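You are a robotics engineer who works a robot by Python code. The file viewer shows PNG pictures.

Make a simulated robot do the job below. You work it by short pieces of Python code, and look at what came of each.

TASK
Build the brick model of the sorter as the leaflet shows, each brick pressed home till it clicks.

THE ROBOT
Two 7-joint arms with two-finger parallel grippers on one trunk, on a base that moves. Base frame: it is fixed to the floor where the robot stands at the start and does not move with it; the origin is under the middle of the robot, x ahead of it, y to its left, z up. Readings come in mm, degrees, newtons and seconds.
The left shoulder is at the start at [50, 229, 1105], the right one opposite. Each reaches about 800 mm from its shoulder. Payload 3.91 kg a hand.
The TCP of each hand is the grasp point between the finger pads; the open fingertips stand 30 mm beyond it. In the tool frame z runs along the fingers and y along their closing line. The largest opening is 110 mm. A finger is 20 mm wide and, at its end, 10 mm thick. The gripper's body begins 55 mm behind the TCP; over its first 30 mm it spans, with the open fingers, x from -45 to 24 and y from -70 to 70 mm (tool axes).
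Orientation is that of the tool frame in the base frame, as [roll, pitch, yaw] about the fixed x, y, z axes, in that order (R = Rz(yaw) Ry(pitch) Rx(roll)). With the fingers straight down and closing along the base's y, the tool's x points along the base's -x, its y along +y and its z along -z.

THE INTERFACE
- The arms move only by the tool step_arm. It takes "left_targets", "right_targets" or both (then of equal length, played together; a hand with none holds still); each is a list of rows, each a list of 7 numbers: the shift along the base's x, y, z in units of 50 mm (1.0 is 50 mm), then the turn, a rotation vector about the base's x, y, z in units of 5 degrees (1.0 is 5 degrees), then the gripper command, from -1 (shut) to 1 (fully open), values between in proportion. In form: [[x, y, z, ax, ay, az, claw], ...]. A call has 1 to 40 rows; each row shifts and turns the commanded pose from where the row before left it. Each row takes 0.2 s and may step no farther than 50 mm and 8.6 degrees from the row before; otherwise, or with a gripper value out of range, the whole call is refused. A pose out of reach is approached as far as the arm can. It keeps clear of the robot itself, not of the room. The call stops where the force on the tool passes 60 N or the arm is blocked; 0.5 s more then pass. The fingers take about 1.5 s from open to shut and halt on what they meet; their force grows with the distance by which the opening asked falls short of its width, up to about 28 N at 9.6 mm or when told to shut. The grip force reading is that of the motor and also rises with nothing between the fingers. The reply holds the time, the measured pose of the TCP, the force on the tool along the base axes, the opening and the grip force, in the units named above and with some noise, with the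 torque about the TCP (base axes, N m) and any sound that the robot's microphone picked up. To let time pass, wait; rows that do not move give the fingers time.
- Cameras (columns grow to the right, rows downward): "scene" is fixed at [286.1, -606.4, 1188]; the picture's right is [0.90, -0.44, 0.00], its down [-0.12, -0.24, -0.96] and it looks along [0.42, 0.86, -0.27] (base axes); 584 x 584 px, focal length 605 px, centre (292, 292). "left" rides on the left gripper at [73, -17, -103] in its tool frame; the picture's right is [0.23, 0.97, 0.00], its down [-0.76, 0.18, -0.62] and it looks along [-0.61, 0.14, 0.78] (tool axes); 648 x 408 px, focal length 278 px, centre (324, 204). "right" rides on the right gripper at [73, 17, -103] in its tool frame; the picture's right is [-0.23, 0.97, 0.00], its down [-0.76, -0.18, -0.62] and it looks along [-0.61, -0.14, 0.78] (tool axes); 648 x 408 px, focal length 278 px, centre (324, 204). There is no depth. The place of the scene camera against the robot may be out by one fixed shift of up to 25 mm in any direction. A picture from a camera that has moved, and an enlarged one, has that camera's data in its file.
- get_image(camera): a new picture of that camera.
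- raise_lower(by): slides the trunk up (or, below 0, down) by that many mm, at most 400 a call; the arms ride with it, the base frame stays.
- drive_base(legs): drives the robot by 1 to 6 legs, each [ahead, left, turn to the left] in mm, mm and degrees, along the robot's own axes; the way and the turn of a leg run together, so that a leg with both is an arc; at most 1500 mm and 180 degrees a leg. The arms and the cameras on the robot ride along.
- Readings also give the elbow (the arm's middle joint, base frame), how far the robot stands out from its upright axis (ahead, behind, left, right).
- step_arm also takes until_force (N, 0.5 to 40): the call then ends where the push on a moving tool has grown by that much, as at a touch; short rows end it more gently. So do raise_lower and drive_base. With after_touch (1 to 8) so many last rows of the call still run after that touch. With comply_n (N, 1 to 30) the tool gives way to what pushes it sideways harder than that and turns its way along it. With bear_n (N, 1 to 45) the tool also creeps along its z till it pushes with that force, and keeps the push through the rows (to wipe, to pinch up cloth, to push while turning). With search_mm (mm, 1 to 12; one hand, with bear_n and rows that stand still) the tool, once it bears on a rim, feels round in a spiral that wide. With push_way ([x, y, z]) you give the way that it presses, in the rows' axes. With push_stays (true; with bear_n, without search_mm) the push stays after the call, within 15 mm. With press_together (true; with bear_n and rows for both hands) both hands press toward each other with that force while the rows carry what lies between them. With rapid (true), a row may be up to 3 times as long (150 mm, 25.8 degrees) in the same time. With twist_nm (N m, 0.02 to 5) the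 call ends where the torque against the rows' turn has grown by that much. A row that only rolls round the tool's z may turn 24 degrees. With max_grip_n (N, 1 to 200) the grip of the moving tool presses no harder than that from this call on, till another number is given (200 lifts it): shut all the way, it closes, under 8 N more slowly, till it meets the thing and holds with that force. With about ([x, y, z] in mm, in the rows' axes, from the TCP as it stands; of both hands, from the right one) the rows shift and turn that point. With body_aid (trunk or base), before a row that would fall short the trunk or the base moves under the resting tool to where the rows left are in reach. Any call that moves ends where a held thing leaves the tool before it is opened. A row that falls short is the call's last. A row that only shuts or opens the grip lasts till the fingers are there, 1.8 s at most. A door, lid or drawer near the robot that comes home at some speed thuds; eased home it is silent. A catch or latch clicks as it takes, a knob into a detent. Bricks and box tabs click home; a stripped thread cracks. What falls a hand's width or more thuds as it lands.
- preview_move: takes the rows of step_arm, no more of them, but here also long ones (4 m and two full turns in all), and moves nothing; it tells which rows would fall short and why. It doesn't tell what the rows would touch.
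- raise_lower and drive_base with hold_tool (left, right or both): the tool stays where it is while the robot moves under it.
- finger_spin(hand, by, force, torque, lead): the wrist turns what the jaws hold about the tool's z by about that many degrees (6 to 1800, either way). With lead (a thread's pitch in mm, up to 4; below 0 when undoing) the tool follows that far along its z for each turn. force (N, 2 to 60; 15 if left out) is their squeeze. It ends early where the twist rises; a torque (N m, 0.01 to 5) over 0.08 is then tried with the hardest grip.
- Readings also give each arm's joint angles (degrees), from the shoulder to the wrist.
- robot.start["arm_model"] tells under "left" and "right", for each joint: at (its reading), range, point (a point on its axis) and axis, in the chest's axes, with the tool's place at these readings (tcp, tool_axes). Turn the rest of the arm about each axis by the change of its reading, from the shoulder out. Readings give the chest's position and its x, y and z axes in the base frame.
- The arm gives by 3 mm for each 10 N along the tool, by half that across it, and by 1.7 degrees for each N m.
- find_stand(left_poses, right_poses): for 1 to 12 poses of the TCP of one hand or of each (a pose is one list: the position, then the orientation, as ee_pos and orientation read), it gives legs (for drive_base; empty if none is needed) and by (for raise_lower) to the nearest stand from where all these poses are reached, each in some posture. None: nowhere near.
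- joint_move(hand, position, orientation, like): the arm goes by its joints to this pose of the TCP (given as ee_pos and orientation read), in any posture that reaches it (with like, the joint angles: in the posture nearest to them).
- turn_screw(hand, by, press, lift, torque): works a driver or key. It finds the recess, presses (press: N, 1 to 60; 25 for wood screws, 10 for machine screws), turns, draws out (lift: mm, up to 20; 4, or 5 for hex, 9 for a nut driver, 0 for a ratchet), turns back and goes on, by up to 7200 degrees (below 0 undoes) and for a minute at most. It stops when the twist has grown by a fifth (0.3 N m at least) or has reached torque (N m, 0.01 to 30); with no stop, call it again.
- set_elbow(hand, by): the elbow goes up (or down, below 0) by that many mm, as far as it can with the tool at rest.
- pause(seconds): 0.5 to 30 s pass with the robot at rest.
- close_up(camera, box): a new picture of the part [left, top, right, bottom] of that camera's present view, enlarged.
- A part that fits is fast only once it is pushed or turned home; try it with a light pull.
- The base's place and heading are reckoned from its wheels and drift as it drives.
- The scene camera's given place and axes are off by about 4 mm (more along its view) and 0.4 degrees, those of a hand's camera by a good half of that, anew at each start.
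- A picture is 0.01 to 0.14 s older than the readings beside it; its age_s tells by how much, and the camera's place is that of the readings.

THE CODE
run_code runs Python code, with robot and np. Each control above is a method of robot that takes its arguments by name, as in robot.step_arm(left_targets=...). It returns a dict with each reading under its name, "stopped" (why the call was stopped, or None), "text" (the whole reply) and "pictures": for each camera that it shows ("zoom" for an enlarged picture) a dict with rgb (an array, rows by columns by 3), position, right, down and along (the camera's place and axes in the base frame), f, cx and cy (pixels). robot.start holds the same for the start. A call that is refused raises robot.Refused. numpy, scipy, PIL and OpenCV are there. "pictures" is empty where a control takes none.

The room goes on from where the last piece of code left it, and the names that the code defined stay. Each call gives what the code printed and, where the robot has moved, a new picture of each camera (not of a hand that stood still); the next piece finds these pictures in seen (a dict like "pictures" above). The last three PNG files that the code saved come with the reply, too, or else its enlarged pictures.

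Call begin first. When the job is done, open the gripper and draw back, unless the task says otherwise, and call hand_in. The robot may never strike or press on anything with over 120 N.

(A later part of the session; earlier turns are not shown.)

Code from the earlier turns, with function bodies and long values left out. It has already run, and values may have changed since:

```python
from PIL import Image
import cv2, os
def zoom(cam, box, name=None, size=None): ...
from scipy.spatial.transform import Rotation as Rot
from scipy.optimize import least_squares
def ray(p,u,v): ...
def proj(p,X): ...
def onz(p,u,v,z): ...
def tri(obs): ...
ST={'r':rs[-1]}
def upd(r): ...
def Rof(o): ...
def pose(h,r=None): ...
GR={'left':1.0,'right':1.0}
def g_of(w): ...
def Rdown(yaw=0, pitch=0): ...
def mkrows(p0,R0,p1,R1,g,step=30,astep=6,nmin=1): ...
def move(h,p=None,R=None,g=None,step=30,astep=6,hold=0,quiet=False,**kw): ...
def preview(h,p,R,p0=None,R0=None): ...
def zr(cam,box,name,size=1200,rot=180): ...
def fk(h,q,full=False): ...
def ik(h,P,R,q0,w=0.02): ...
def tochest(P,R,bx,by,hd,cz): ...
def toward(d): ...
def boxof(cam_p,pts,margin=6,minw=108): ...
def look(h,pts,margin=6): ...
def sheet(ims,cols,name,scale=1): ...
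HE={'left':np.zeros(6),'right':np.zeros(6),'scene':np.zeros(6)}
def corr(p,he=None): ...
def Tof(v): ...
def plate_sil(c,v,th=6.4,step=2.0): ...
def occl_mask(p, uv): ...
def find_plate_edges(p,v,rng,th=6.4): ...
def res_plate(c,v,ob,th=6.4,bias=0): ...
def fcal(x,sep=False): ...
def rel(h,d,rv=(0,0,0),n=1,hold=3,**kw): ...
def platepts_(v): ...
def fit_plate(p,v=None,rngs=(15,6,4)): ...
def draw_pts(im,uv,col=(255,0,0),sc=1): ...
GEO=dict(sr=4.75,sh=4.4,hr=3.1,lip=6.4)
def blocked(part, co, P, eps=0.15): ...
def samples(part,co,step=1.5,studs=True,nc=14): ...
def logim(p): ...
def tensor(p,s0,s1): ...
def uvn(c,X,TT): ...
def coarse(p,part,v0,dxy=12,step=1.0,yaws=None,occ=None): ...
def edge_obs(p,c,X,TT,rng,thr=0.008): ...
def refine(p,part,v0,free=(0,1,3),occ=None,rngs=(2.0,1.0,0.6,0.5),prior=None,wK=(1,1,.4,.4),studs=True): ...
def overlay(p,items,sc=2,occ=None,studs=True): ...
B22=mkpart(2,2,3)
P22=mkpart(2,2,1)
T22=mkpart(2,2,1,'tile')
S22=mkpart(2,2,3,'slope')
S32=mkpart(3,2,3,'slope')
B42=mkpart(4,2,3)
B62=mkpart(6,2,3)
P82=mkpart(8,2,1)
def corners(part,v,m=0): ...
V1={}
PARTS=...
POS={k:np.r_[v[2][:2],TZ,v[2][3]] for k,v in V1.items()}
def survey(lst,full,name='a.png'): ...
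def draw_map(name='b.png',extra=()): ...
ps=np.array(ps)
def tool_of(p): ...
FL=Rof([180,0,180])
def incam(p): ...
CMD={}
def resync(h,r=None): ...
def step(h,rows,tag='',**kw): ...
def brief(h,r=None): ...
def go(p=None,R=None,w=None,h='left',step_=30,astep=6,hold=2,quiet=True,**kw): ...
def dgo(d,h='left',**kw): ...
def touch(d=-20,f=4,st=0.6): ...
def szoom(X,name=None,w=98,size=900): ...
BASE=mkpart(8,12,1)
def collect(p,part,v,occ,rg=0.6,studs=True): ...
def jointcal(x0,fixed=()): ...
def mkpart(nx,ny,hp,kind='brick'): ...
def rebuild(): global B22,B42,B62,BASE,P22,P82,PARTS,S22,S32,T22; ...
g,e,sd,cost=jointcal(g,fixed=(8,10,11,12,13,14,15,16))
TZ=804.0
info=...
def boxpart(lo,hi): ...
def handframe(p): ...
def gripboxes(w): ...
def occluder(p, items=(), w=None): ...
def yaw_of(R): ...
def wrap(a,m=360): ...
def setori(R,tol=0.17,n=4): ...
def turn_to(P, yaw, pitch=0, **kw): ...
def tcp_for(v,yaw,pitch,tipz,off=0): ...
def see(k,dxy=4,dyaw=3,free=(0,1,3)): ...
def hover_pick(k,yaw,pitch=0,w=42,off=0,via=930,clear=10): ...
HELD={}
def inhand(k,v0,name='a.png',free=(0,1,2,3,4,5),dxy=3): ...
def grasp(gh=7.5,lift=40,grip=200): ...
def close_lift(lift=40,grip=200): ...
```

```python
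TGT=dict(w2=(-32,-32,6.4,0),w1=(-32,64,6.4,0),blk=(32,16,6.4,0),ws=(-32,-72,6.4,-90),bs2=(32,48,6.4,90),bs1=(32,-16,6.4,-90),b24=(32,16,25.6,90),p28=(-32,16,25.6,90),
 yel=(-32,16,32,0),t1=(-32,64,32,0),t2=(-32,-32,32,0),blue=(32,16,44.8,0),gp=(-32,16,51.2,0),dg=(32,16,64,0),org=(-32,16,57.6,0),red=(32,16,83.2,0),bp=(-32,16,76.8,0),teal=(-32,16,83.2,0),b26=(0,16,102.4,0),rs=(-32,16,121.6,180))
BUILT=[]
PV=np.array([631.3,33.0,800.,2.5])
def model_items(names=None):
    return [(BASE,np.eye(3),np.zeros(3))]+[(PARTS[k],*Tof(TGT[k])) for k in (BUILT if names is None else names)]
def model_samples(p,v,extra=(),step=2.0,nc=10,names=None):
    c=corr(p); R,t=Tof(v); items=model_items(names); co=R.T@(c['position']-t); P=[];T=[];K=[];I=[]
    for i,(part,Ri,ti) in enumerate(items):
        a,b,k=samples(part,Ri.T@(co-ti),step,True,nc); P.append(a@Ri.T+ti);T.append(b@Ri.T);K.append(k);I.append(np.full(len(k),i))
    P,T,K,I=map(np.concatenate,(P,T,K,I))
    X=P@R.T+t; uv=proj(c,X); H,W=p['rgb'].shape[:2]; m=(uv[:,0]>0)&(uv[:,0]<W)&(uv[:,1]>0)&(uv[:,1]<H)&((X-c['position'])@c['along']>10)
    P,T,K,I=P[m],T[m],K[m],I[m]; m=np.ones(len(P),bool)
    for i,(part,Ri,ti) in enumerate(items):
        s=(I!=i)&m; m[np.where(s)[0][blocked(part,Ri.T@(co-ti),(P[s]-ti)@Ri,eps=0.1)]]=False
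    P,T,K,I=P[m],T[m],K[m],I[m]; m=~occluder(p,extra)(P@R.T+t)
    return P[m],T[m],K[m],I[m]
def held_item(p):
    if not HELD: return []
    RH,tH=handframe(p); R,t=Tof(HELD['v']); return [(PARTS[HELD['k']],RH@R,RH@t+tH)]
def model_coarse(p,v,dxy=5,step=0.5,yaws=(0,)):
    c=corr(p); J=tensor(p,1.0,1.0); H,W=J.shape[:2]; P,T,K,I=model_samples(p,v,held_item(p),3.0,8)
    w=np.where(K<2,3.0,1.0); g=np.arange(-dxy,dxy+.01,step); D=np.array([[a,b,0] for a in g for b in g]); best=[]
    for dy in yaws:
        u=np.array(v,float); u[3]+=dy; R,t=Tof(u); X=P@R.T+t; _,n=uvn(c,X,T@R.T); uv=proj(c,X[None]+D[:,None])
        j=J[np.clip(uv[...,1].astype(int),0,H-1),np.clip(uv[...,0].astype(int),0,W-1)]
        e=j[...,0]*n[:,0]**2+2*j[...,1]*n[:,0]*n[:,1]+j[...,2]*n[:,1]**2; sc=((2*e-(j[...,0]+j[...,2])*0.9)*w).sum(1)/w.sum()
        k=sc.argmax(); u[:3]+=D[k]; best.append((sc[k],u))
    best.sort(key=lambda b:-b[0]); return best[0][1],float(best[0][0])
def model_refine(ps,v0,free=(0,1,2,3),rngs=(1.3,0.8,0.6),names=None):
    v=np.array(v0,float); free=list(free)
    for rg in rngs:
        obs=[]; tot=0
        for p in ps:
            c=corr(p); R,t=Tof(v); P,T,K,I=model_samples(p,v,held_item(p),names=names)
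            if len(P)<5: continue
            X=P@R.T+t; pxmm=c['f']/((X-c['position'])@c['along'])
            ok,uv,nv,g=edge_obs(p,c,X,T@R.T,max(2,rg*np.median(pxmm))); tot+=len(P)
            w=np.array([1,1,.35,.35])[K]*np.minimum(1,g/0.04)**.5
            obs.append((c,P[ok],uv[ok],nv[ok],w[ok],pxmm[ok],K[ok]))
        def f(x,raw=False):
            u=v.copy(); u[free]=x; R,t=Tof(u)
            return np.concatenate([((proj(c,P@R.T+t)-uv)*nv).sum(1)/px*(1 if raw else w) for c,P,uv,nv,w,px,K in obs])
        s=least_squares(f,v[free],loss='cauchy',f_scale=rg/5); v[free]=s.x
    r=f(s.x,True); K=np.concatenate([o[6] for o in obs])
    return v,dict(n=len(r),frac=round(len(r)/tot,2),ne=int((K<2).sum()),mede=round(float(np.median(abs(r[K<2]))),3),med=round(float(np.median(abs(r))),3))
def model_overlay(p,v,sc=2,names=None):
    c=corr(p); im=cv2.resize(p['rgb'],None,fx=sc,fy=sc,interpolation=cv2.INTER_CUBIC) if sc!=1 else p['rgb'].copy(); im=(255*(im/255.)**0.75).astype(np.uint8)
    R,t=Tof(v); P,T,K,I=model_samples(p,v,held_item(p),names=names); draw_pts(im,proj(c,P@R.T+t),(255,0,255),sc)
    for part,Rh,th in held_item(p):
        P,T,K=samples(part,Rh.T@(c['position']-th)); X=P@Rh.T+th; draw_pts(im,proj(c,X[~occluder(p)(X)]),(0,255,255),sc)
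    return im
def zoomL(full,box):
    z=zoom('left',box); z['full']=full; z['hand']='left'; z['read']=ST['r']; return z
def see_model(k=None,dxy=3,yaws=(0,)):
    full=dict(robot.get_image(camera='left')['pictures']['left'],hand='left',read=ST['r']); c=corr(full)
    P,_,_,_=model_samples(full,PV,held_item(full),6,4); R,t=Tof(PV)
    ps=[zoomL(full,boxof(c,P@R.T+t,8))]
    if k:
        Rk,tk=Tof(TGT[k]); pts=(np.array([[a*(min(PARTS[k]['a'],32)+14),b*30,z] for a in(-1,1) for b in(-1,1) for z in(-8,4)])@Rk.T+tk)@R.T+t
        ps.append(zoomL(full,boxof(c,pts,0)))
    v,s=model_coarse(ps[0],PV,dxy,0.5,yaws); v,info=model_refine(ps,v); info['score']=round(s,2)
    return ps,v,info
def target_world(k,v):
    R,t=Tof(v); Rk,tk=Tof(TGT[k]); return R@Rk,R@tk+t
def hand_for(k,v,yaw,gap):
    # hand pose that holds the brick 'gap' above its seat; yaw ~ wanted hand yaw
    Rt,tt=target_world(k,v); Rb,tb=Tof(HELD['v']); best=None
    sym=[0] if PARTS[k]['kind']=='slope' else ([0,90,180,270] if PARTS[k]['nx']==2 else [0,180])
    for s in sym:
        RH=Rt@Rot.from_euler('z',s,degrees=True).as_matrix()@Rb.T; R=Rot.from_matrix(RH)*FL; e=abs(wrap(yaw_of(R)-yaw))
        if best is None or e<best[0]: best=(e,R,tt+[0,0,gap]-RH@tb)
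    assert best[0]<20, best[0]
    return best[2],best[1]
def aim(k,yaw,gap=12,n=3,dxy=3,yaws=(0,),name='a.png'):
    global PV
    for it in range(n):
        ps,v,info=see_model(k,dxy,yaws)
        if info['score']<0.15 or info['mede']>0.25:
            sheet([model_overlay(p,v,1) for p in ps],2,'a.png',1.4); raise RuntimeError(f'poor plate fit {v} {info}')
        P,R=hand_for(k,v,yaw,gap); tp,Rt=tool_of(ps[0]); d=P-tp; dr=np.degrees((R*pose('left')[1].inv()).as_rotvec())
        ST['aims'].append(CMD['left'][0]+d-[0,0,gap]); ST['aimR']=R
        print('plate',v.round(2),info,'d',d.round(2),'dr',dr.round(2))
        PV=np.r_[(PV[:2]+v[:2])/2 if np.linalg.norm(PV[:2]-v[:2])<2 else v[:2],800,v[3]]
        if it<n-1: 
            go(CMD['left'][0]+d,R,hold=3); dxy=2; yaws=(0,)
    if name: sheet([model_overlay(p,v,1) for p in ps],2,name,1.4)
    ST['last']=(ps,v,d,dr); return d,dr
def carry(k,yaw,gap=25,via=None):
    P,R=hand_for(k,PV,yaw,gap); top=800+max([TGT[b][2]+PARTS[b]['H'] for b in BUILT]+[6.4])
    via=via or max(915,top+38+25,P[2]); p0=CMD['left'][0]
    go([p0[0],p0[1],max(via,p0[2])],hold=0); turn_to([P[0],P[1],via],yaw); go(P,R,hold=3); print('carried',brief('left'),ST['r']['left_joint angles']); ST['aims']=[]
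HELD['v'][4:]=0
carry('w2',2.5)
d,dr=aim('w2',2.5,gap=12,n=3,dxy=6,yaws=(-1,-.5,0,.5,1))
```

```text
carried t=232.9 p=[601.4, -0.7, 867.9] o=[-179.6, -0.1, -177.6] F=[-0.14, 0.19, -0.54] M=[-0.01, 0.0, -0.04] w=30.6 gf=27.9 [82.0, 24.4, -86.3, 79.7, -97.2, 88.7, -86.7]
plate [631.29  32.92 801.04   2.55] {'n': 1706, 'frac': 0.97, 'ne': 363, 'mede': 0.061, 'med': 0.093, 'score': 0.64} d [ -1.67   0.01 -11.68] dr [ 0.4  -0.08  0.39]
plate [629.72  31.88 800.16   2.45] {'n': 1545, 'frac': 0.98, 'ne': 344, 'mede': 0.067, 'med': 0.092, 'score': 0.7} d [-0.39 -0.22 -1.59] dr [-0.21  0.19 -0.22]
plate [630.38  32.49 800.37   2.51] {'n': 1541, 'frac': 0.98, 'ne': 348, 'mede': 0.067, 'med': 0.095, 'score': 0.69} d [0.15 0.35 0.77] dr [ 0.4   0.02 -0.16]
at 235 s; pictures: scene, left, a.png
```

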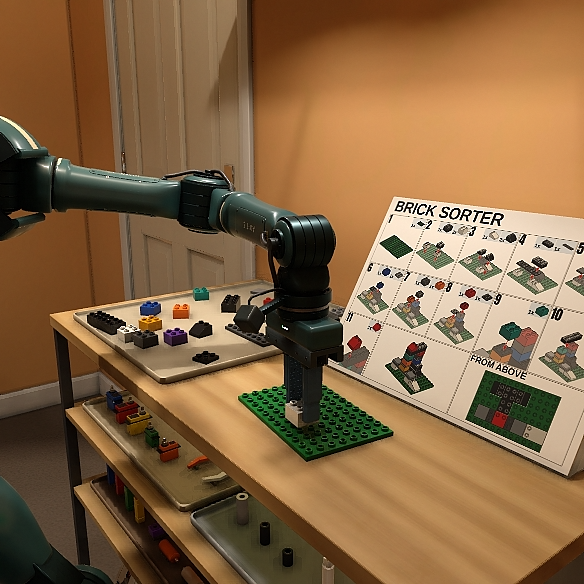

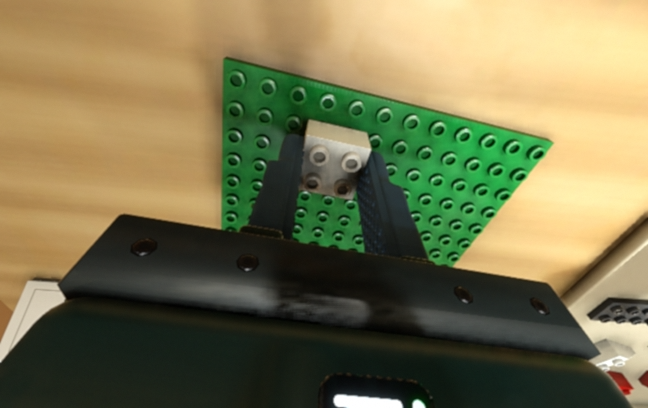

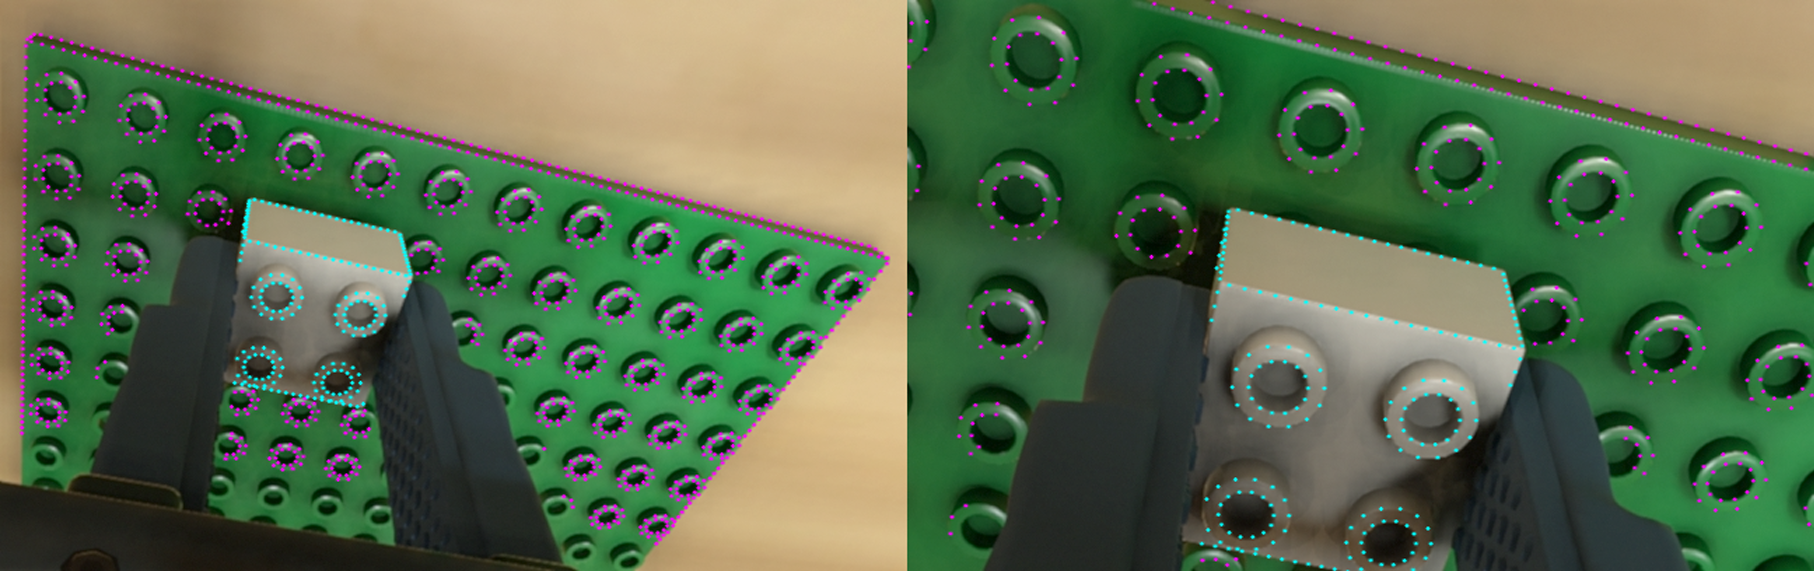

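```python
def gap_now(k,yaw,name='a.png',refit=True):
    global PV
    if refit:
        v,info=inhand(k,HELD['v'],None,dxy=0); print('in hand',v.round(2),info); vh=v.copy(); HELD['v'][:4]=v[:4]; HELD['tilt']=v[4:]
    ps,v,info=see_model(k,2); P,R=hand_for(k,v,yaw,0); tp,Rt=tool_of(ps[0]); Rp,_=Tof(v)
    off=Rp.T@(tp-P); print('brick off seat (plate axes)',off.round(2),'dr',np.degrees((Rt*R.inv()).as_rotvec()).round(2),'plate',v.round(2),info)
    if name: sheet([model_overlay(p,v,1) for p in ps],2,name,1.4)
    return off,v
seat=np.mean(ST['aims'],0); print(np.array(ST['aims']),seat)
go(seat+[0,0,7],step_=3,hold=2,quiet=False)
r=dgo([0,0,-10],step_=0.5,hold=0,until_force=6,quiet=False)
off,v=gap_now('w2',2.5)
```

```text
[[599.602  -0.086 845.38 ]
 [599.455  -0.246 843.994]
 [599.632  -0.003 844.524]] [599.563  -0.112 844.633]
t=235.6 p=[600.3, -0.0, 851.6] o=[-179.6, 0.0, -177.2] F=[0.52, 0.01, 0.0] M=[0.02, 0.0, 0.0] w=30.6 gf=28.5
  >>  ["stopped in row 15 (left hand): the force on the tool changed by as much as was asked; the commanded pose now lies on the row's line, as far along as the tool got"]
t=239.1 p=[599.9, 0.0, 847.7] o=[-179.6, 0.0, -177.2] F=[0.0, 0.1, -0.5] M=[0.03, 0.01, 0.02] w=30.6 gf=28.3 STOP:stopped in row 15 (left hand): the force on the tool changed by as much as was asked; the commanded pose now lies on the row's line, as far along as the tool got
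in hand [ -0.84  -0.36 -37.28  -0.2    0.02  -0.5 ] {'n': 203, 'frac': 0.99, 'med': 0.038}
brick off seat (plate axes) [-1.36  0.3   4.2 ] dr [-0.27 -0.01  0.18] plate [630.85  33.22 801.26   2.45] {'n': 1451, 'frac': 0.98, 'ne': 345, 'mede': 0.081, 'med': 0.104, 'score': 0.62}
at 239 s; pictures: scene, left, a.png
```

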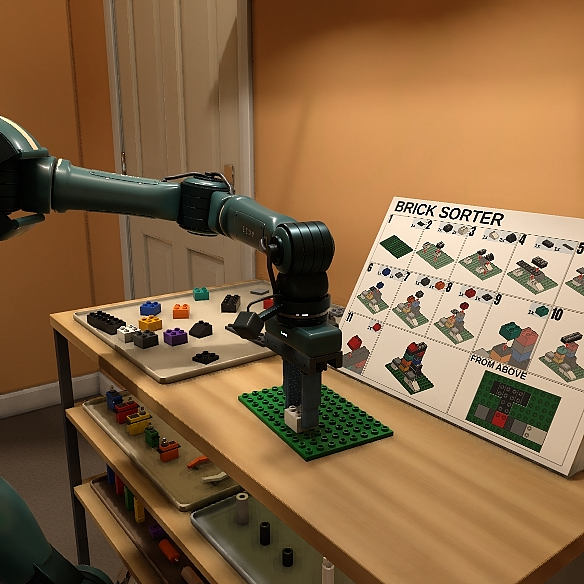

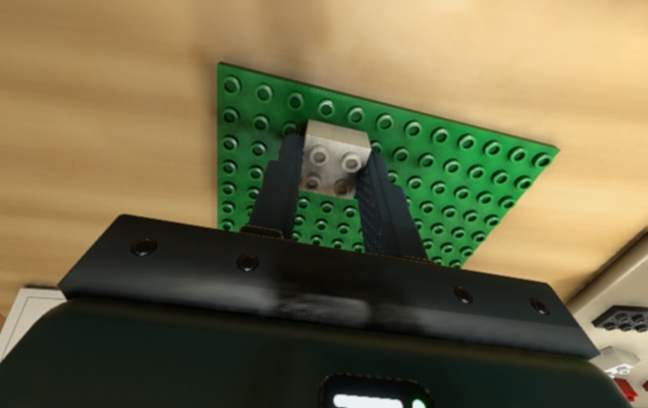

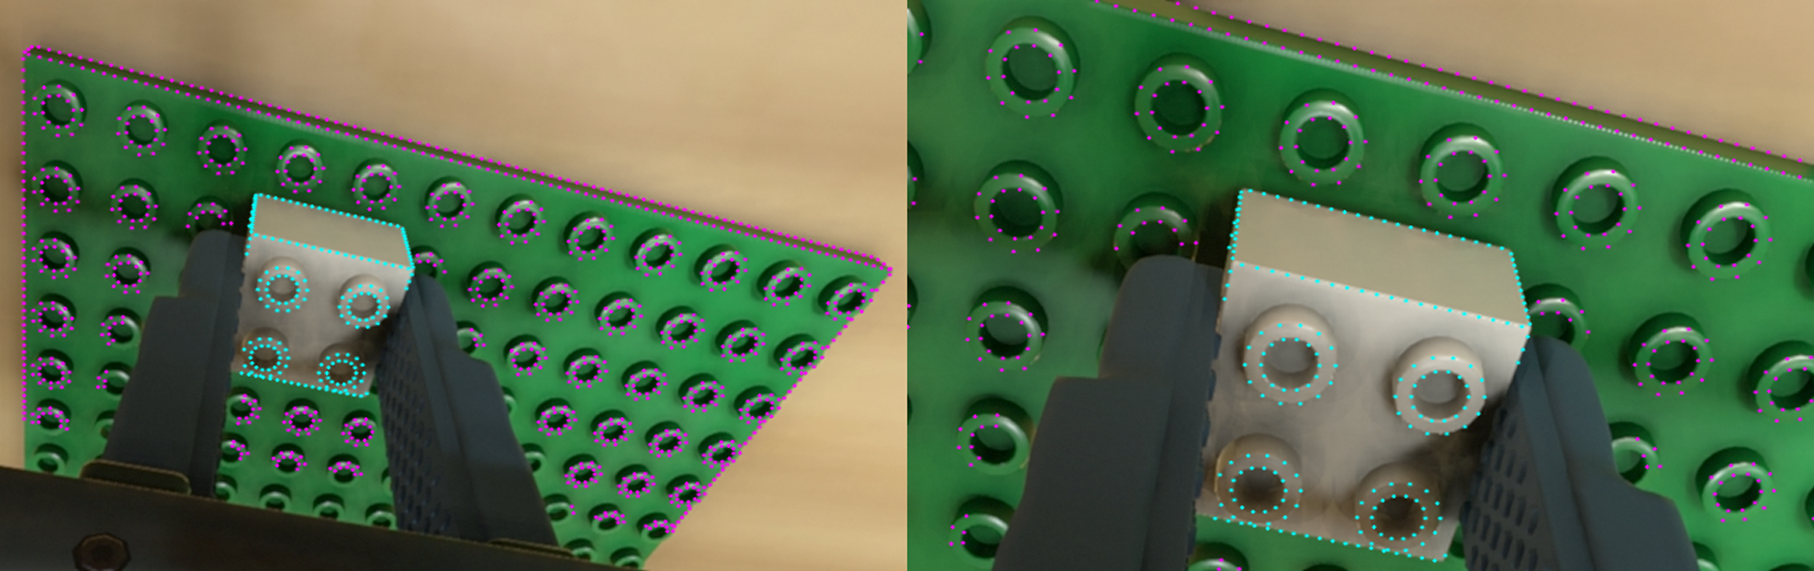

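```python
def fine(k,yaw,gap=5.6,tol=0.35,n=8,off=None,v=None):
    for it in range(n):
        if off is None: off,v=gap_now(k,yaw,None,refit=False)
        if np.linalg.norm(off[:2])<tol and off[2]>gap-1.1: return off,v
        Rp,_=Tof(v); d=-Rp@np.r_[off[:2],0]; d[2]=gap-off[2]
        if abs(d[2])<0.6: d[2]=0
        step('left',[list(d/50)+[0,0,0,GR['left']]]+[[0]*6+[GR['left']]]*3); off=None
    return gap_now(k,yaw,None,refit=False)
dgo([0,0,1.5]); off,v=fine('w2',2.5)
r=step('left',[[0]*6+[-1]]*8,bear_n=8); print(brief('left'))
off,v=gap_now('w2',2.5)
```

```text
brick off seat (plate axes) [-1.39  0.44  5.18] dr [-0.31  0.01  0.2 ] plate [630.72  33.08 799.95   2.48] {'n': 1467, 'frac': 0.98, 'ne': 343, 'mede': 0.079, 'med': 0.1, 'score': 0.69}
brick off seat (plate axes) [ 0.16 -0.29  5.2 ] dr [-0.27  0.04  0.2 ] plate [630.24  32.68 798.9    2.52] {'n': 1496, 'frac': 0.98, 'ne': 339, 'mede': 0.078, 'med': 0.104, 'score': 0.65}
t=242.5 p=[599.8, -0.2, 846.2] o=[-179.6, 0.1, -177.1] F=[-0.78, 0.95, 6.62] M=[0.03, 0.01, -0.05] w=30.6 gf=27.6
in hand [ -0.84  -0.36 -37.29  -0.22   0.    -0.51] {'n': 204, 'frac': 1.0, 'med': 0.037}
brick off seat (plate axes) [0.08 0.04 2.91] dr [-0.37 -0.01 -0.02] plate [630.25  32.14 800.91   2.59] {'n': 1456, 'frac': 0.98, 'ne': 341, 'mede': 0.076, 'med': 0.097, 'score': 0.66}
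at 243 s; pictures: scene, a.png
```

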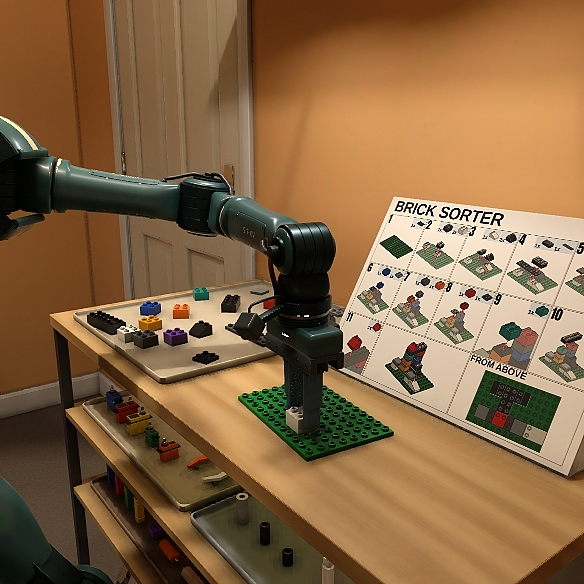

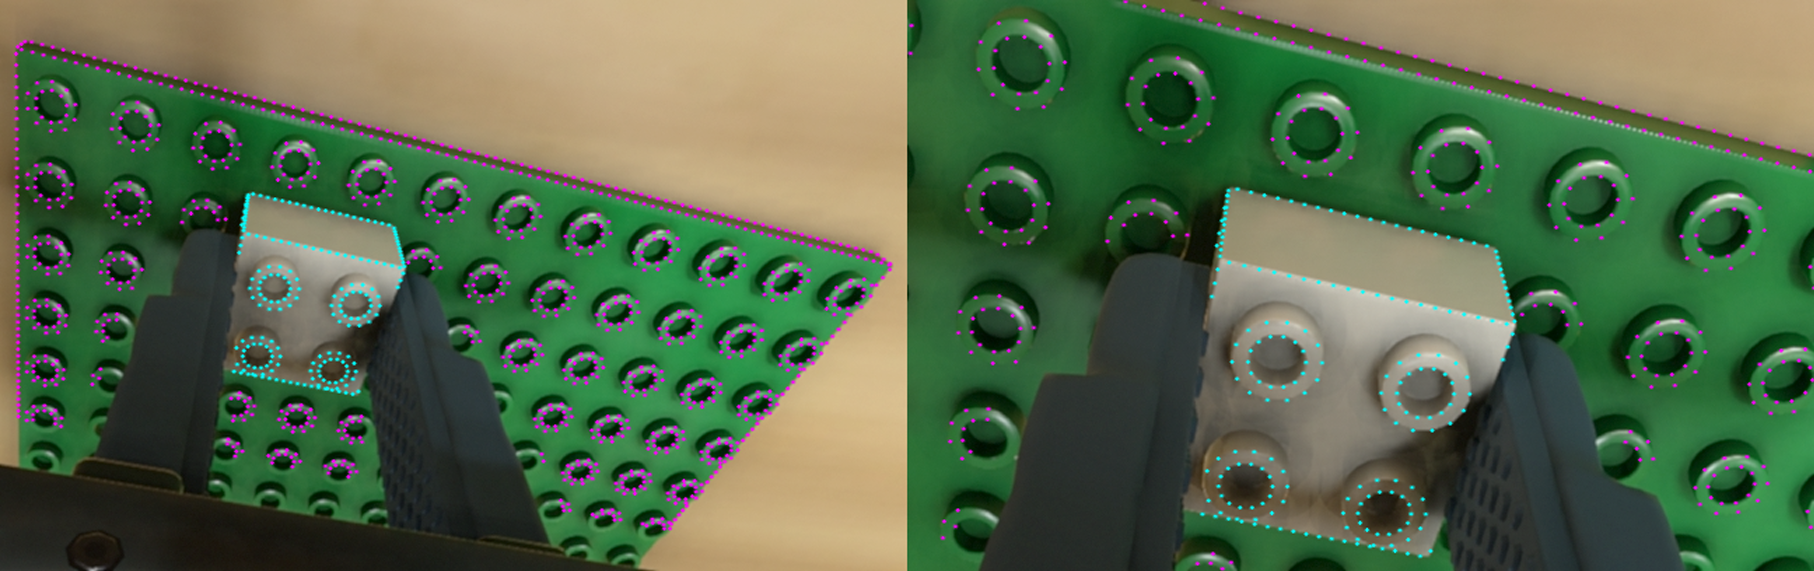

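```python
for F in (14,20,28):
    r=step('left',[[0]*6+[-1]]*8,bear_n=F); print(F,brief('left'))
    off,v=gap_now('w2',2.5)
    if 'click' in r['text']: print(r['text']); break
szoom([600,0,820],'b.png')
```

```text
>>  ['heard: click']
14 t=244.3 p=[600.4, 0.1, 843.8] o=[-179.6, 0.1, -177.1] F=[-0.79, 2.26, 11.5] M=[0.16, 0.04, 0.0] w=30.6 gf=27.7
in hand [ -0.8   -0.32 -37.34  -0.19   0.09  -0.52] {'n': 204, 'frac': 1.0, 'med': 0.039}
brick off seat (plate axes) [0.07 0.13 0.04] dr [-0.43 -0.06  0.  ] plate [630.3   32.57 800.08   2.58] {'n': 1431, 'frac': 0.98, 'ne': 338, 'mede': 0.079, 'med': 0.1, 'score': 0.7}
t: 244.3
left_ee_pos: [600.4, 0.1, 843.8]
left_orientation: [-179.6, 0.1, -177.1]
left_contact_force: [-0.5, 3.4, 14.1]
left_mean force: [-0.79, 2.26, 11.5]
left_moment: [0.16, 0.04, 0.0]
left_gripper_width: 30.6
left_grip_force: 27.7
left_joint angles: [79.8, 23.9, -87.4, 78.7, -98.9, 86.3, -86.6]
left_elbow: [583.7, 298.0, 1054.6]
right_ee_pos: [221.5, -104.5, 1099.7]
right_orientation: [-179.9, 0.0, 144.2]
right_contact_force: [-0.5, -0.2, -0.3]
right_mean force: [-0.26, -0.1, 0.08]
right_moment: [-0.04, 0.02, 0.02]
right_gripper_width: 110.1
right_grip_force: 0.0
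right_joint angles: [141.1, 56.8, -103.8, 129.3, -50.4, 96.0, -108.8]
right_elbow: [-25.5, -262.3, 1245.0]
left joints allow a turn about the tool's z of: [80.0, -260.0]
trunk travel left (down, up): [-325.0, 178.0]
robot x, y, heading: [116.3, 225.6, -35.7]
stands out: [579.0, 295.0, 400.0, 541.0]
chest position: [113.6, 224.9, 1104.6]
chest axes: [[0.8112, -0.5848, 0.0015], [0.5848, 0.8112, 0.0], [-0.0012, 0.0008, 1.0]]
heard: click
at 244 s; pictures: scene, a.png, b.png
```

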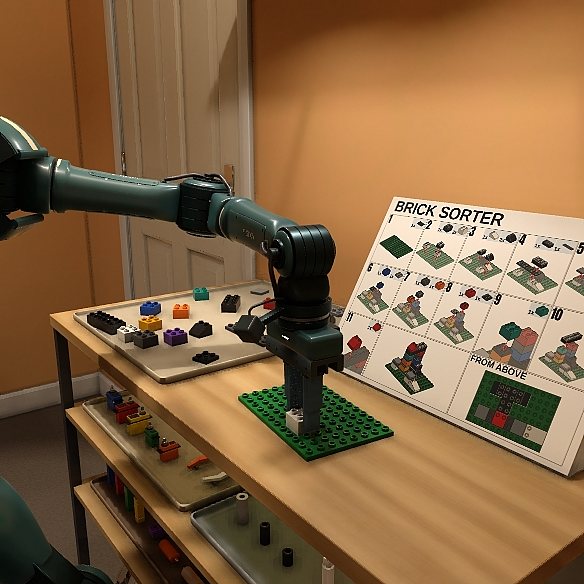

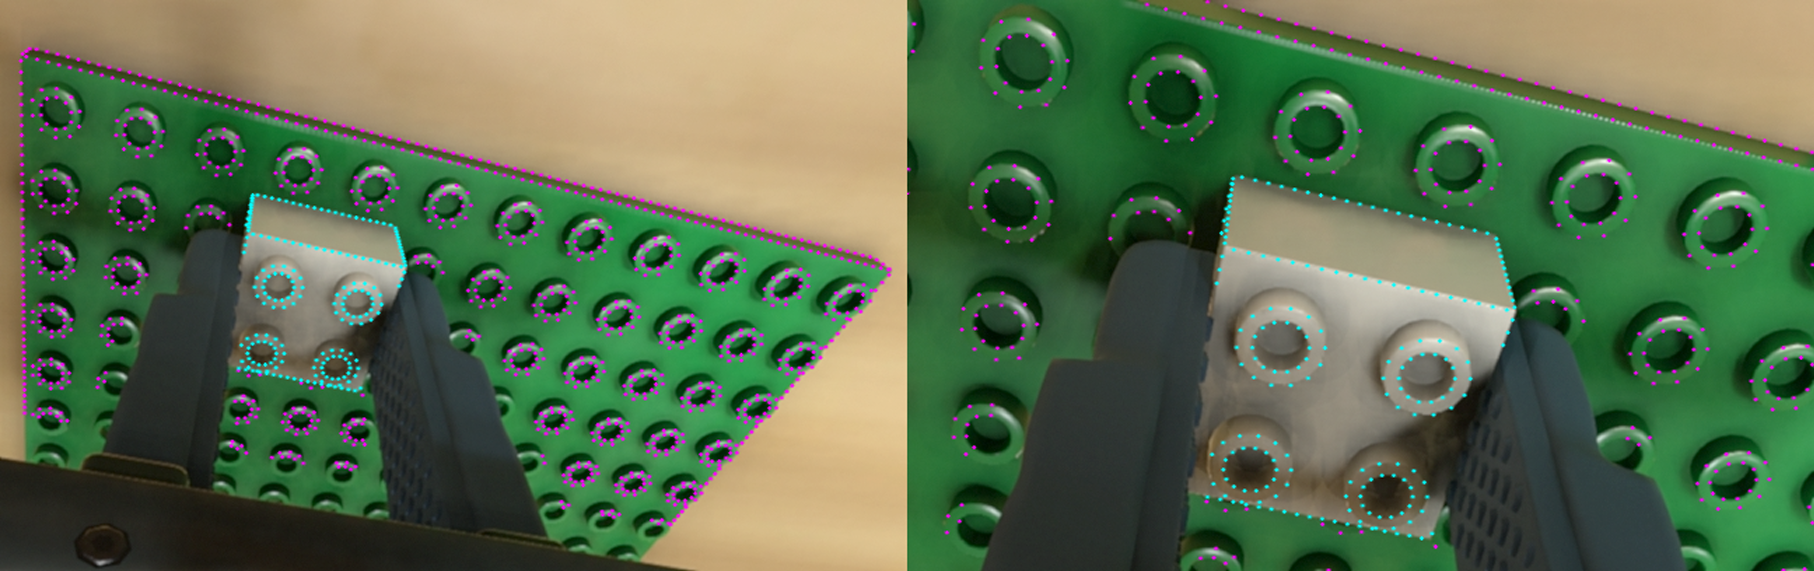

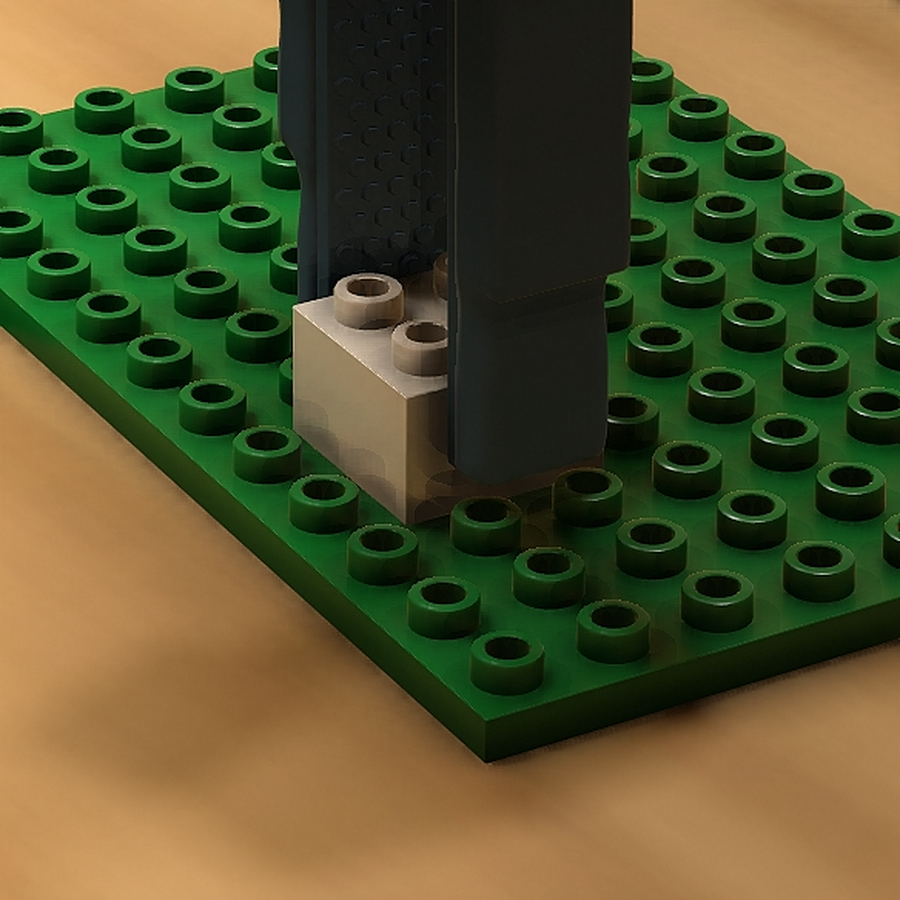

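```python
def release(k,w=42,up=35,built=True):
    r=upd(robot.pause(seconds=0.5)); print('before opening',brief('left'))
    GR['left']=g_of(w); r=step('left',[[0]*6+[GR['left']]]*4); resync('left'); print('opened',brief('left'))
    if r['left_gripper_width']<w-3: raise RuntimeError('not open')
    HELD.clear()
    if built and k not in BUILT: BUILT.append(k); POS.pop(k,None)
    dgo([0,0,18],step_=5,hold=0); dgo([0,0,up-18],step_=15,hold=3)
def trunk(z):
    by=z-ST['r']['chest position'][2]; r=upd(robot.raise_lower(by=float(by))); resync('left'); resync('right'); print('trunk',r['chest position'],r['stopped'],r['left_ee_pos'])
release('w2')
ps,v,info=see_model('w2'); print(v,info); sheet([model_overlay(p,v,1) for p in ps],2,'a.png',1.4)
trunk(1255)
print(preview('left',[479,445,930],Rdown(101.6,0)))
print(preview('left',[479,445,840],Rdown(101.6,0)))
```

```text
before opening t=244.8 p=[600.4, -0.0, 843.8] o=[-179.6, 0.1, -177.1] F=[-1.45, 3.89, 14.57] M=[0.14, 0.09, -0.03] w=30.6 gf=28.0
opened t=246.4 p=[601.9, -1.1, 843.0] o=[-179.6, 0.0, -177.1] F=[0.06, 0.23, 0.05] M=[-0.02, -0.02, 0.01] w=42.3 gf=0.1
Traceback (most recent call last):
  File "code54", line 11, in <module>
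    release('w2')
    ~~~~~~~^^^^^^
  File "code54", line 8, in release
    dgo([0,0,18],step_=5,hold=0); dgo([0,0,up-18],step_=15,hold=3)
    ~~~^^^^^^^^^^^^^^^^^^^^^^^^^
  File "code39", line 30, in dgo
    def dgo(d,h='left',**kw): return go(CMD[h][0]+np.array(d,float),h=h,**kw)
                                     ~~^^^^^^^^^^^^^^^^^^^^^^^^^^^^^^^^^^^^^^
  File "code39", line 28, in go
    if not r['stopped'] and np.linalg.norm(pose(h)[0]-p)>5: raise RuntimeError('fell short '+brief(h))
                                                            ^^^^^^^^^^^^^^^^^^^^^^^^^^^^^^^^^^^^^^^^^^
RuntimeError: fell short t=247.6 p=[600.8, 0.7, 855.1] o=[-179.6, 0.0, -177.0] F=[-0.9, 0.8, 0.7] M=[-0.02, 0.01, -0.03] w=42.3 gf=0.0
at 248 s; pictures: scene, left
```

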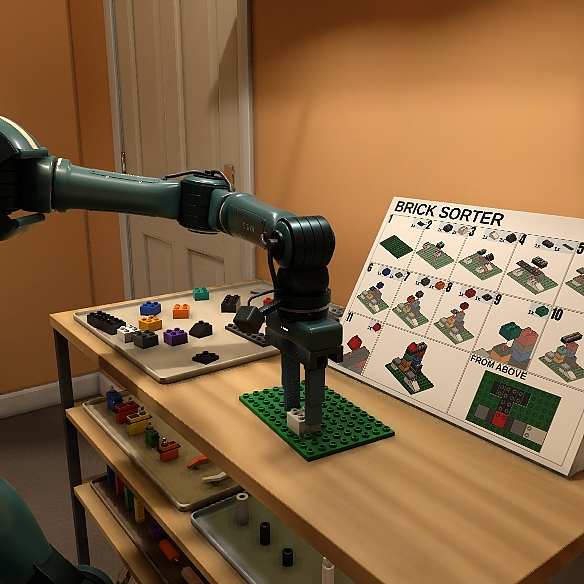

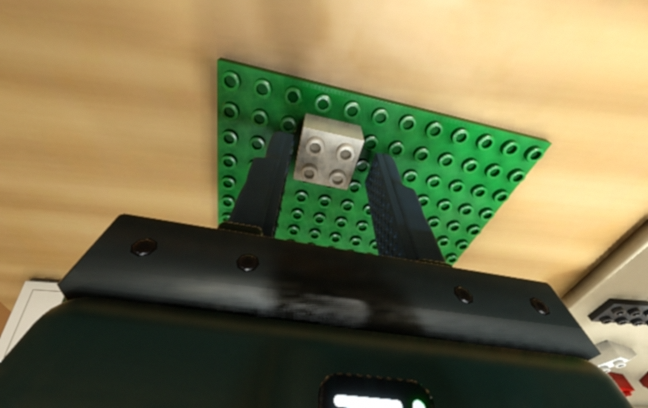

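```python
r=upd(robot.pause(seconds=0.5)); print(brief('left')); resync('left')
def release(k,w=42,up=35,built=True):
    r=step('left',[[0]*6+[GR['left']]]*8,bear_n=1.5); print('eased',brief('left'))
    GR['left']=g_of(w); r=step('left',[[0]*6+[GR['left']]]*4); resync('left'); print('opened',brief('left'))
    if r['left_gripper_width']<w-3: raise RuntimeError('not open')
    HELD.clear()
    if built and k not in BUILT: BUILT.append(k); POS.pop(k,None)
    step('left',[[0,0,0.1,0,0,0,GR['left']]]*4+[[0]*6+[GR['left']]]); print('raised',brief('left')); resync('left'); dgo([0,0,up-20],step_=15,hold=3)
dgo([0,0,25],hold=3,quiet=False)
ps,v,info=see_model('w2'); print(v,info); sheet([model_overlay(p,v,1) for p in ps],2,'a.png',1.4)
trunk(1255)
print(preview('left',[479,445,930],Rdown(101.6,0)))
print(preview('left',[479,445,840],Rdown(101.6,0)))
```

```text
t=248.1 p=[601.0, 0.7, 854.7] o=[-179.6, 0.0, -177.0] F=[0.42, 0.28, 0.38] M=[-0.02, 0.02, 0.01] w=42.3 gf=0.0
t=248.9 p=[599.7, -0.7, 879.2] o=[-179.5, -0.1, -177.2] F=[-0.01, -0.09, 0.25] M=[0.02, 0.03, 0.0] w=42.3 gf=0.1
[632.152  31.518 799.211   2.57 ] {'n': 2191, 'frac': 0.98, 'ne': 604, 'mede': 0.061, 'med': 0.089, 'score': 0.69}
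trunk [114.6, 223.5, 1253.2] None [600.5, -0.8, 1028.2]
every row is in reach
every row is in reach
at 251 s; pictures: scene, right, left, a.png
```

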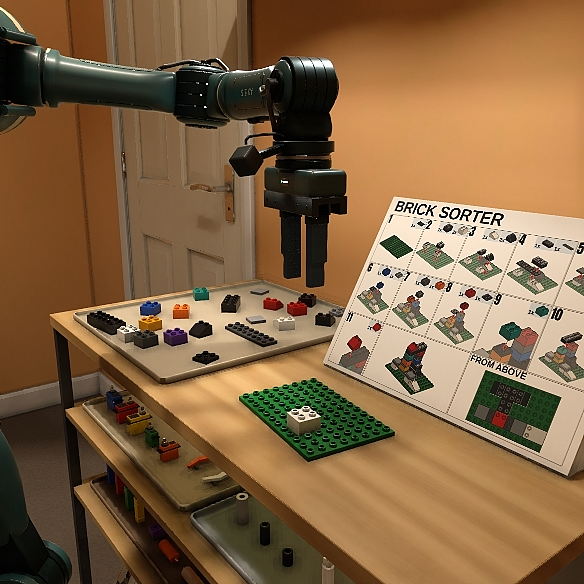

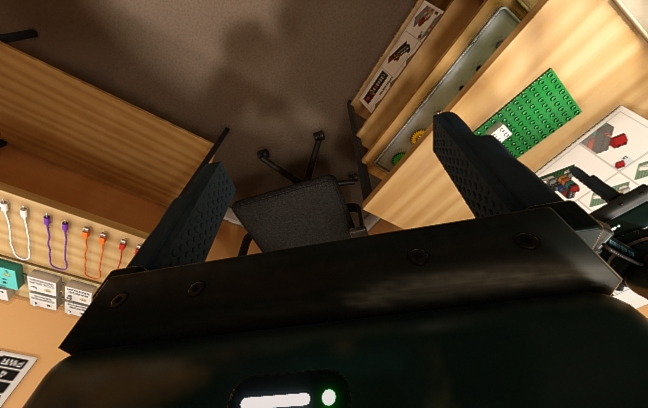

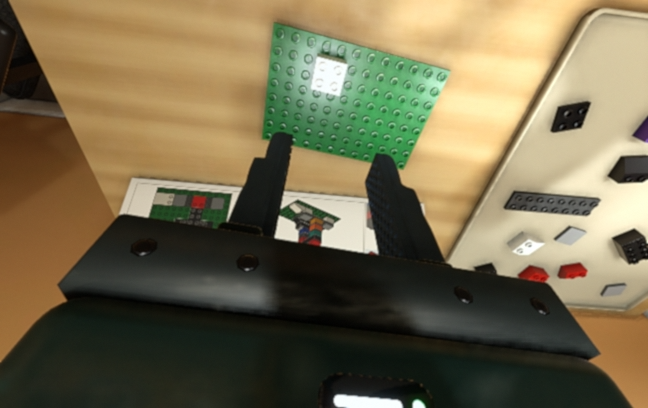

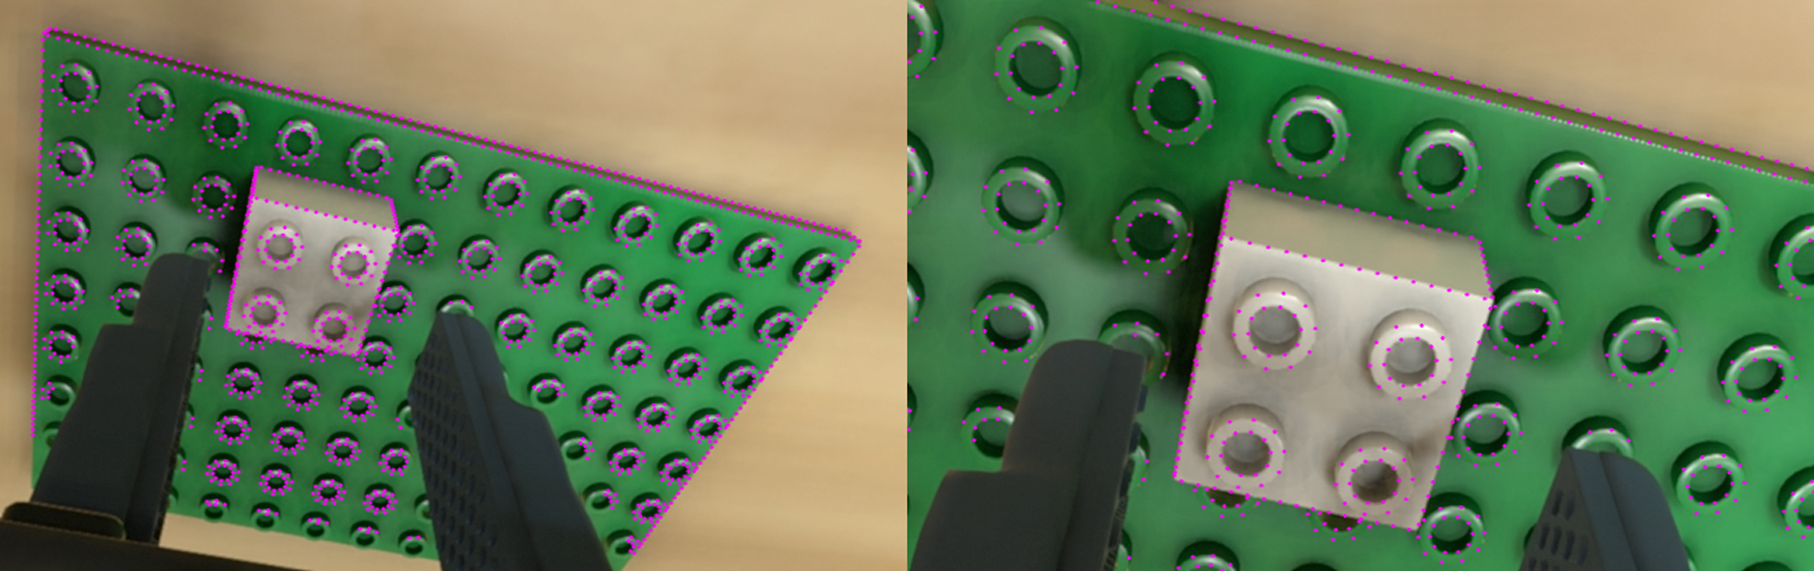

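```python
PV=np.array([632,31.8,800,2.57])
hover_pick('w1',101.6,w=41)
szoom([480,445,820],'b.png')
```

```text
w1 seen [479.48 444.78 804.    11.86] {'n': 268, 'frac': 1.0, 'med': 0.094, 'score': 0.62} d [ 2.84 -1.78 -0.59] dyaw 0.28
w1 seen [479.07 444.45 804.    12.15] {'n': 268, 'frac': 1.0, 'med': 0.083, 'score': 0.65} d [0.53 0.17 0.36] dyaw 0.11
t=257.8 p=[479.8, 443.3, 867.8] o=[-179.9, -0.3, -77.9] F=[0.1, -0.01, -0.02] M=[-0.01, 0.01, -0.02] w=41.5 gf=0.0 [53.5, 100.8, -110.3, 132.8, -131.3, 46.7, 5.4]
at 258 s; pictures: scene, left, a.png, b.png
```

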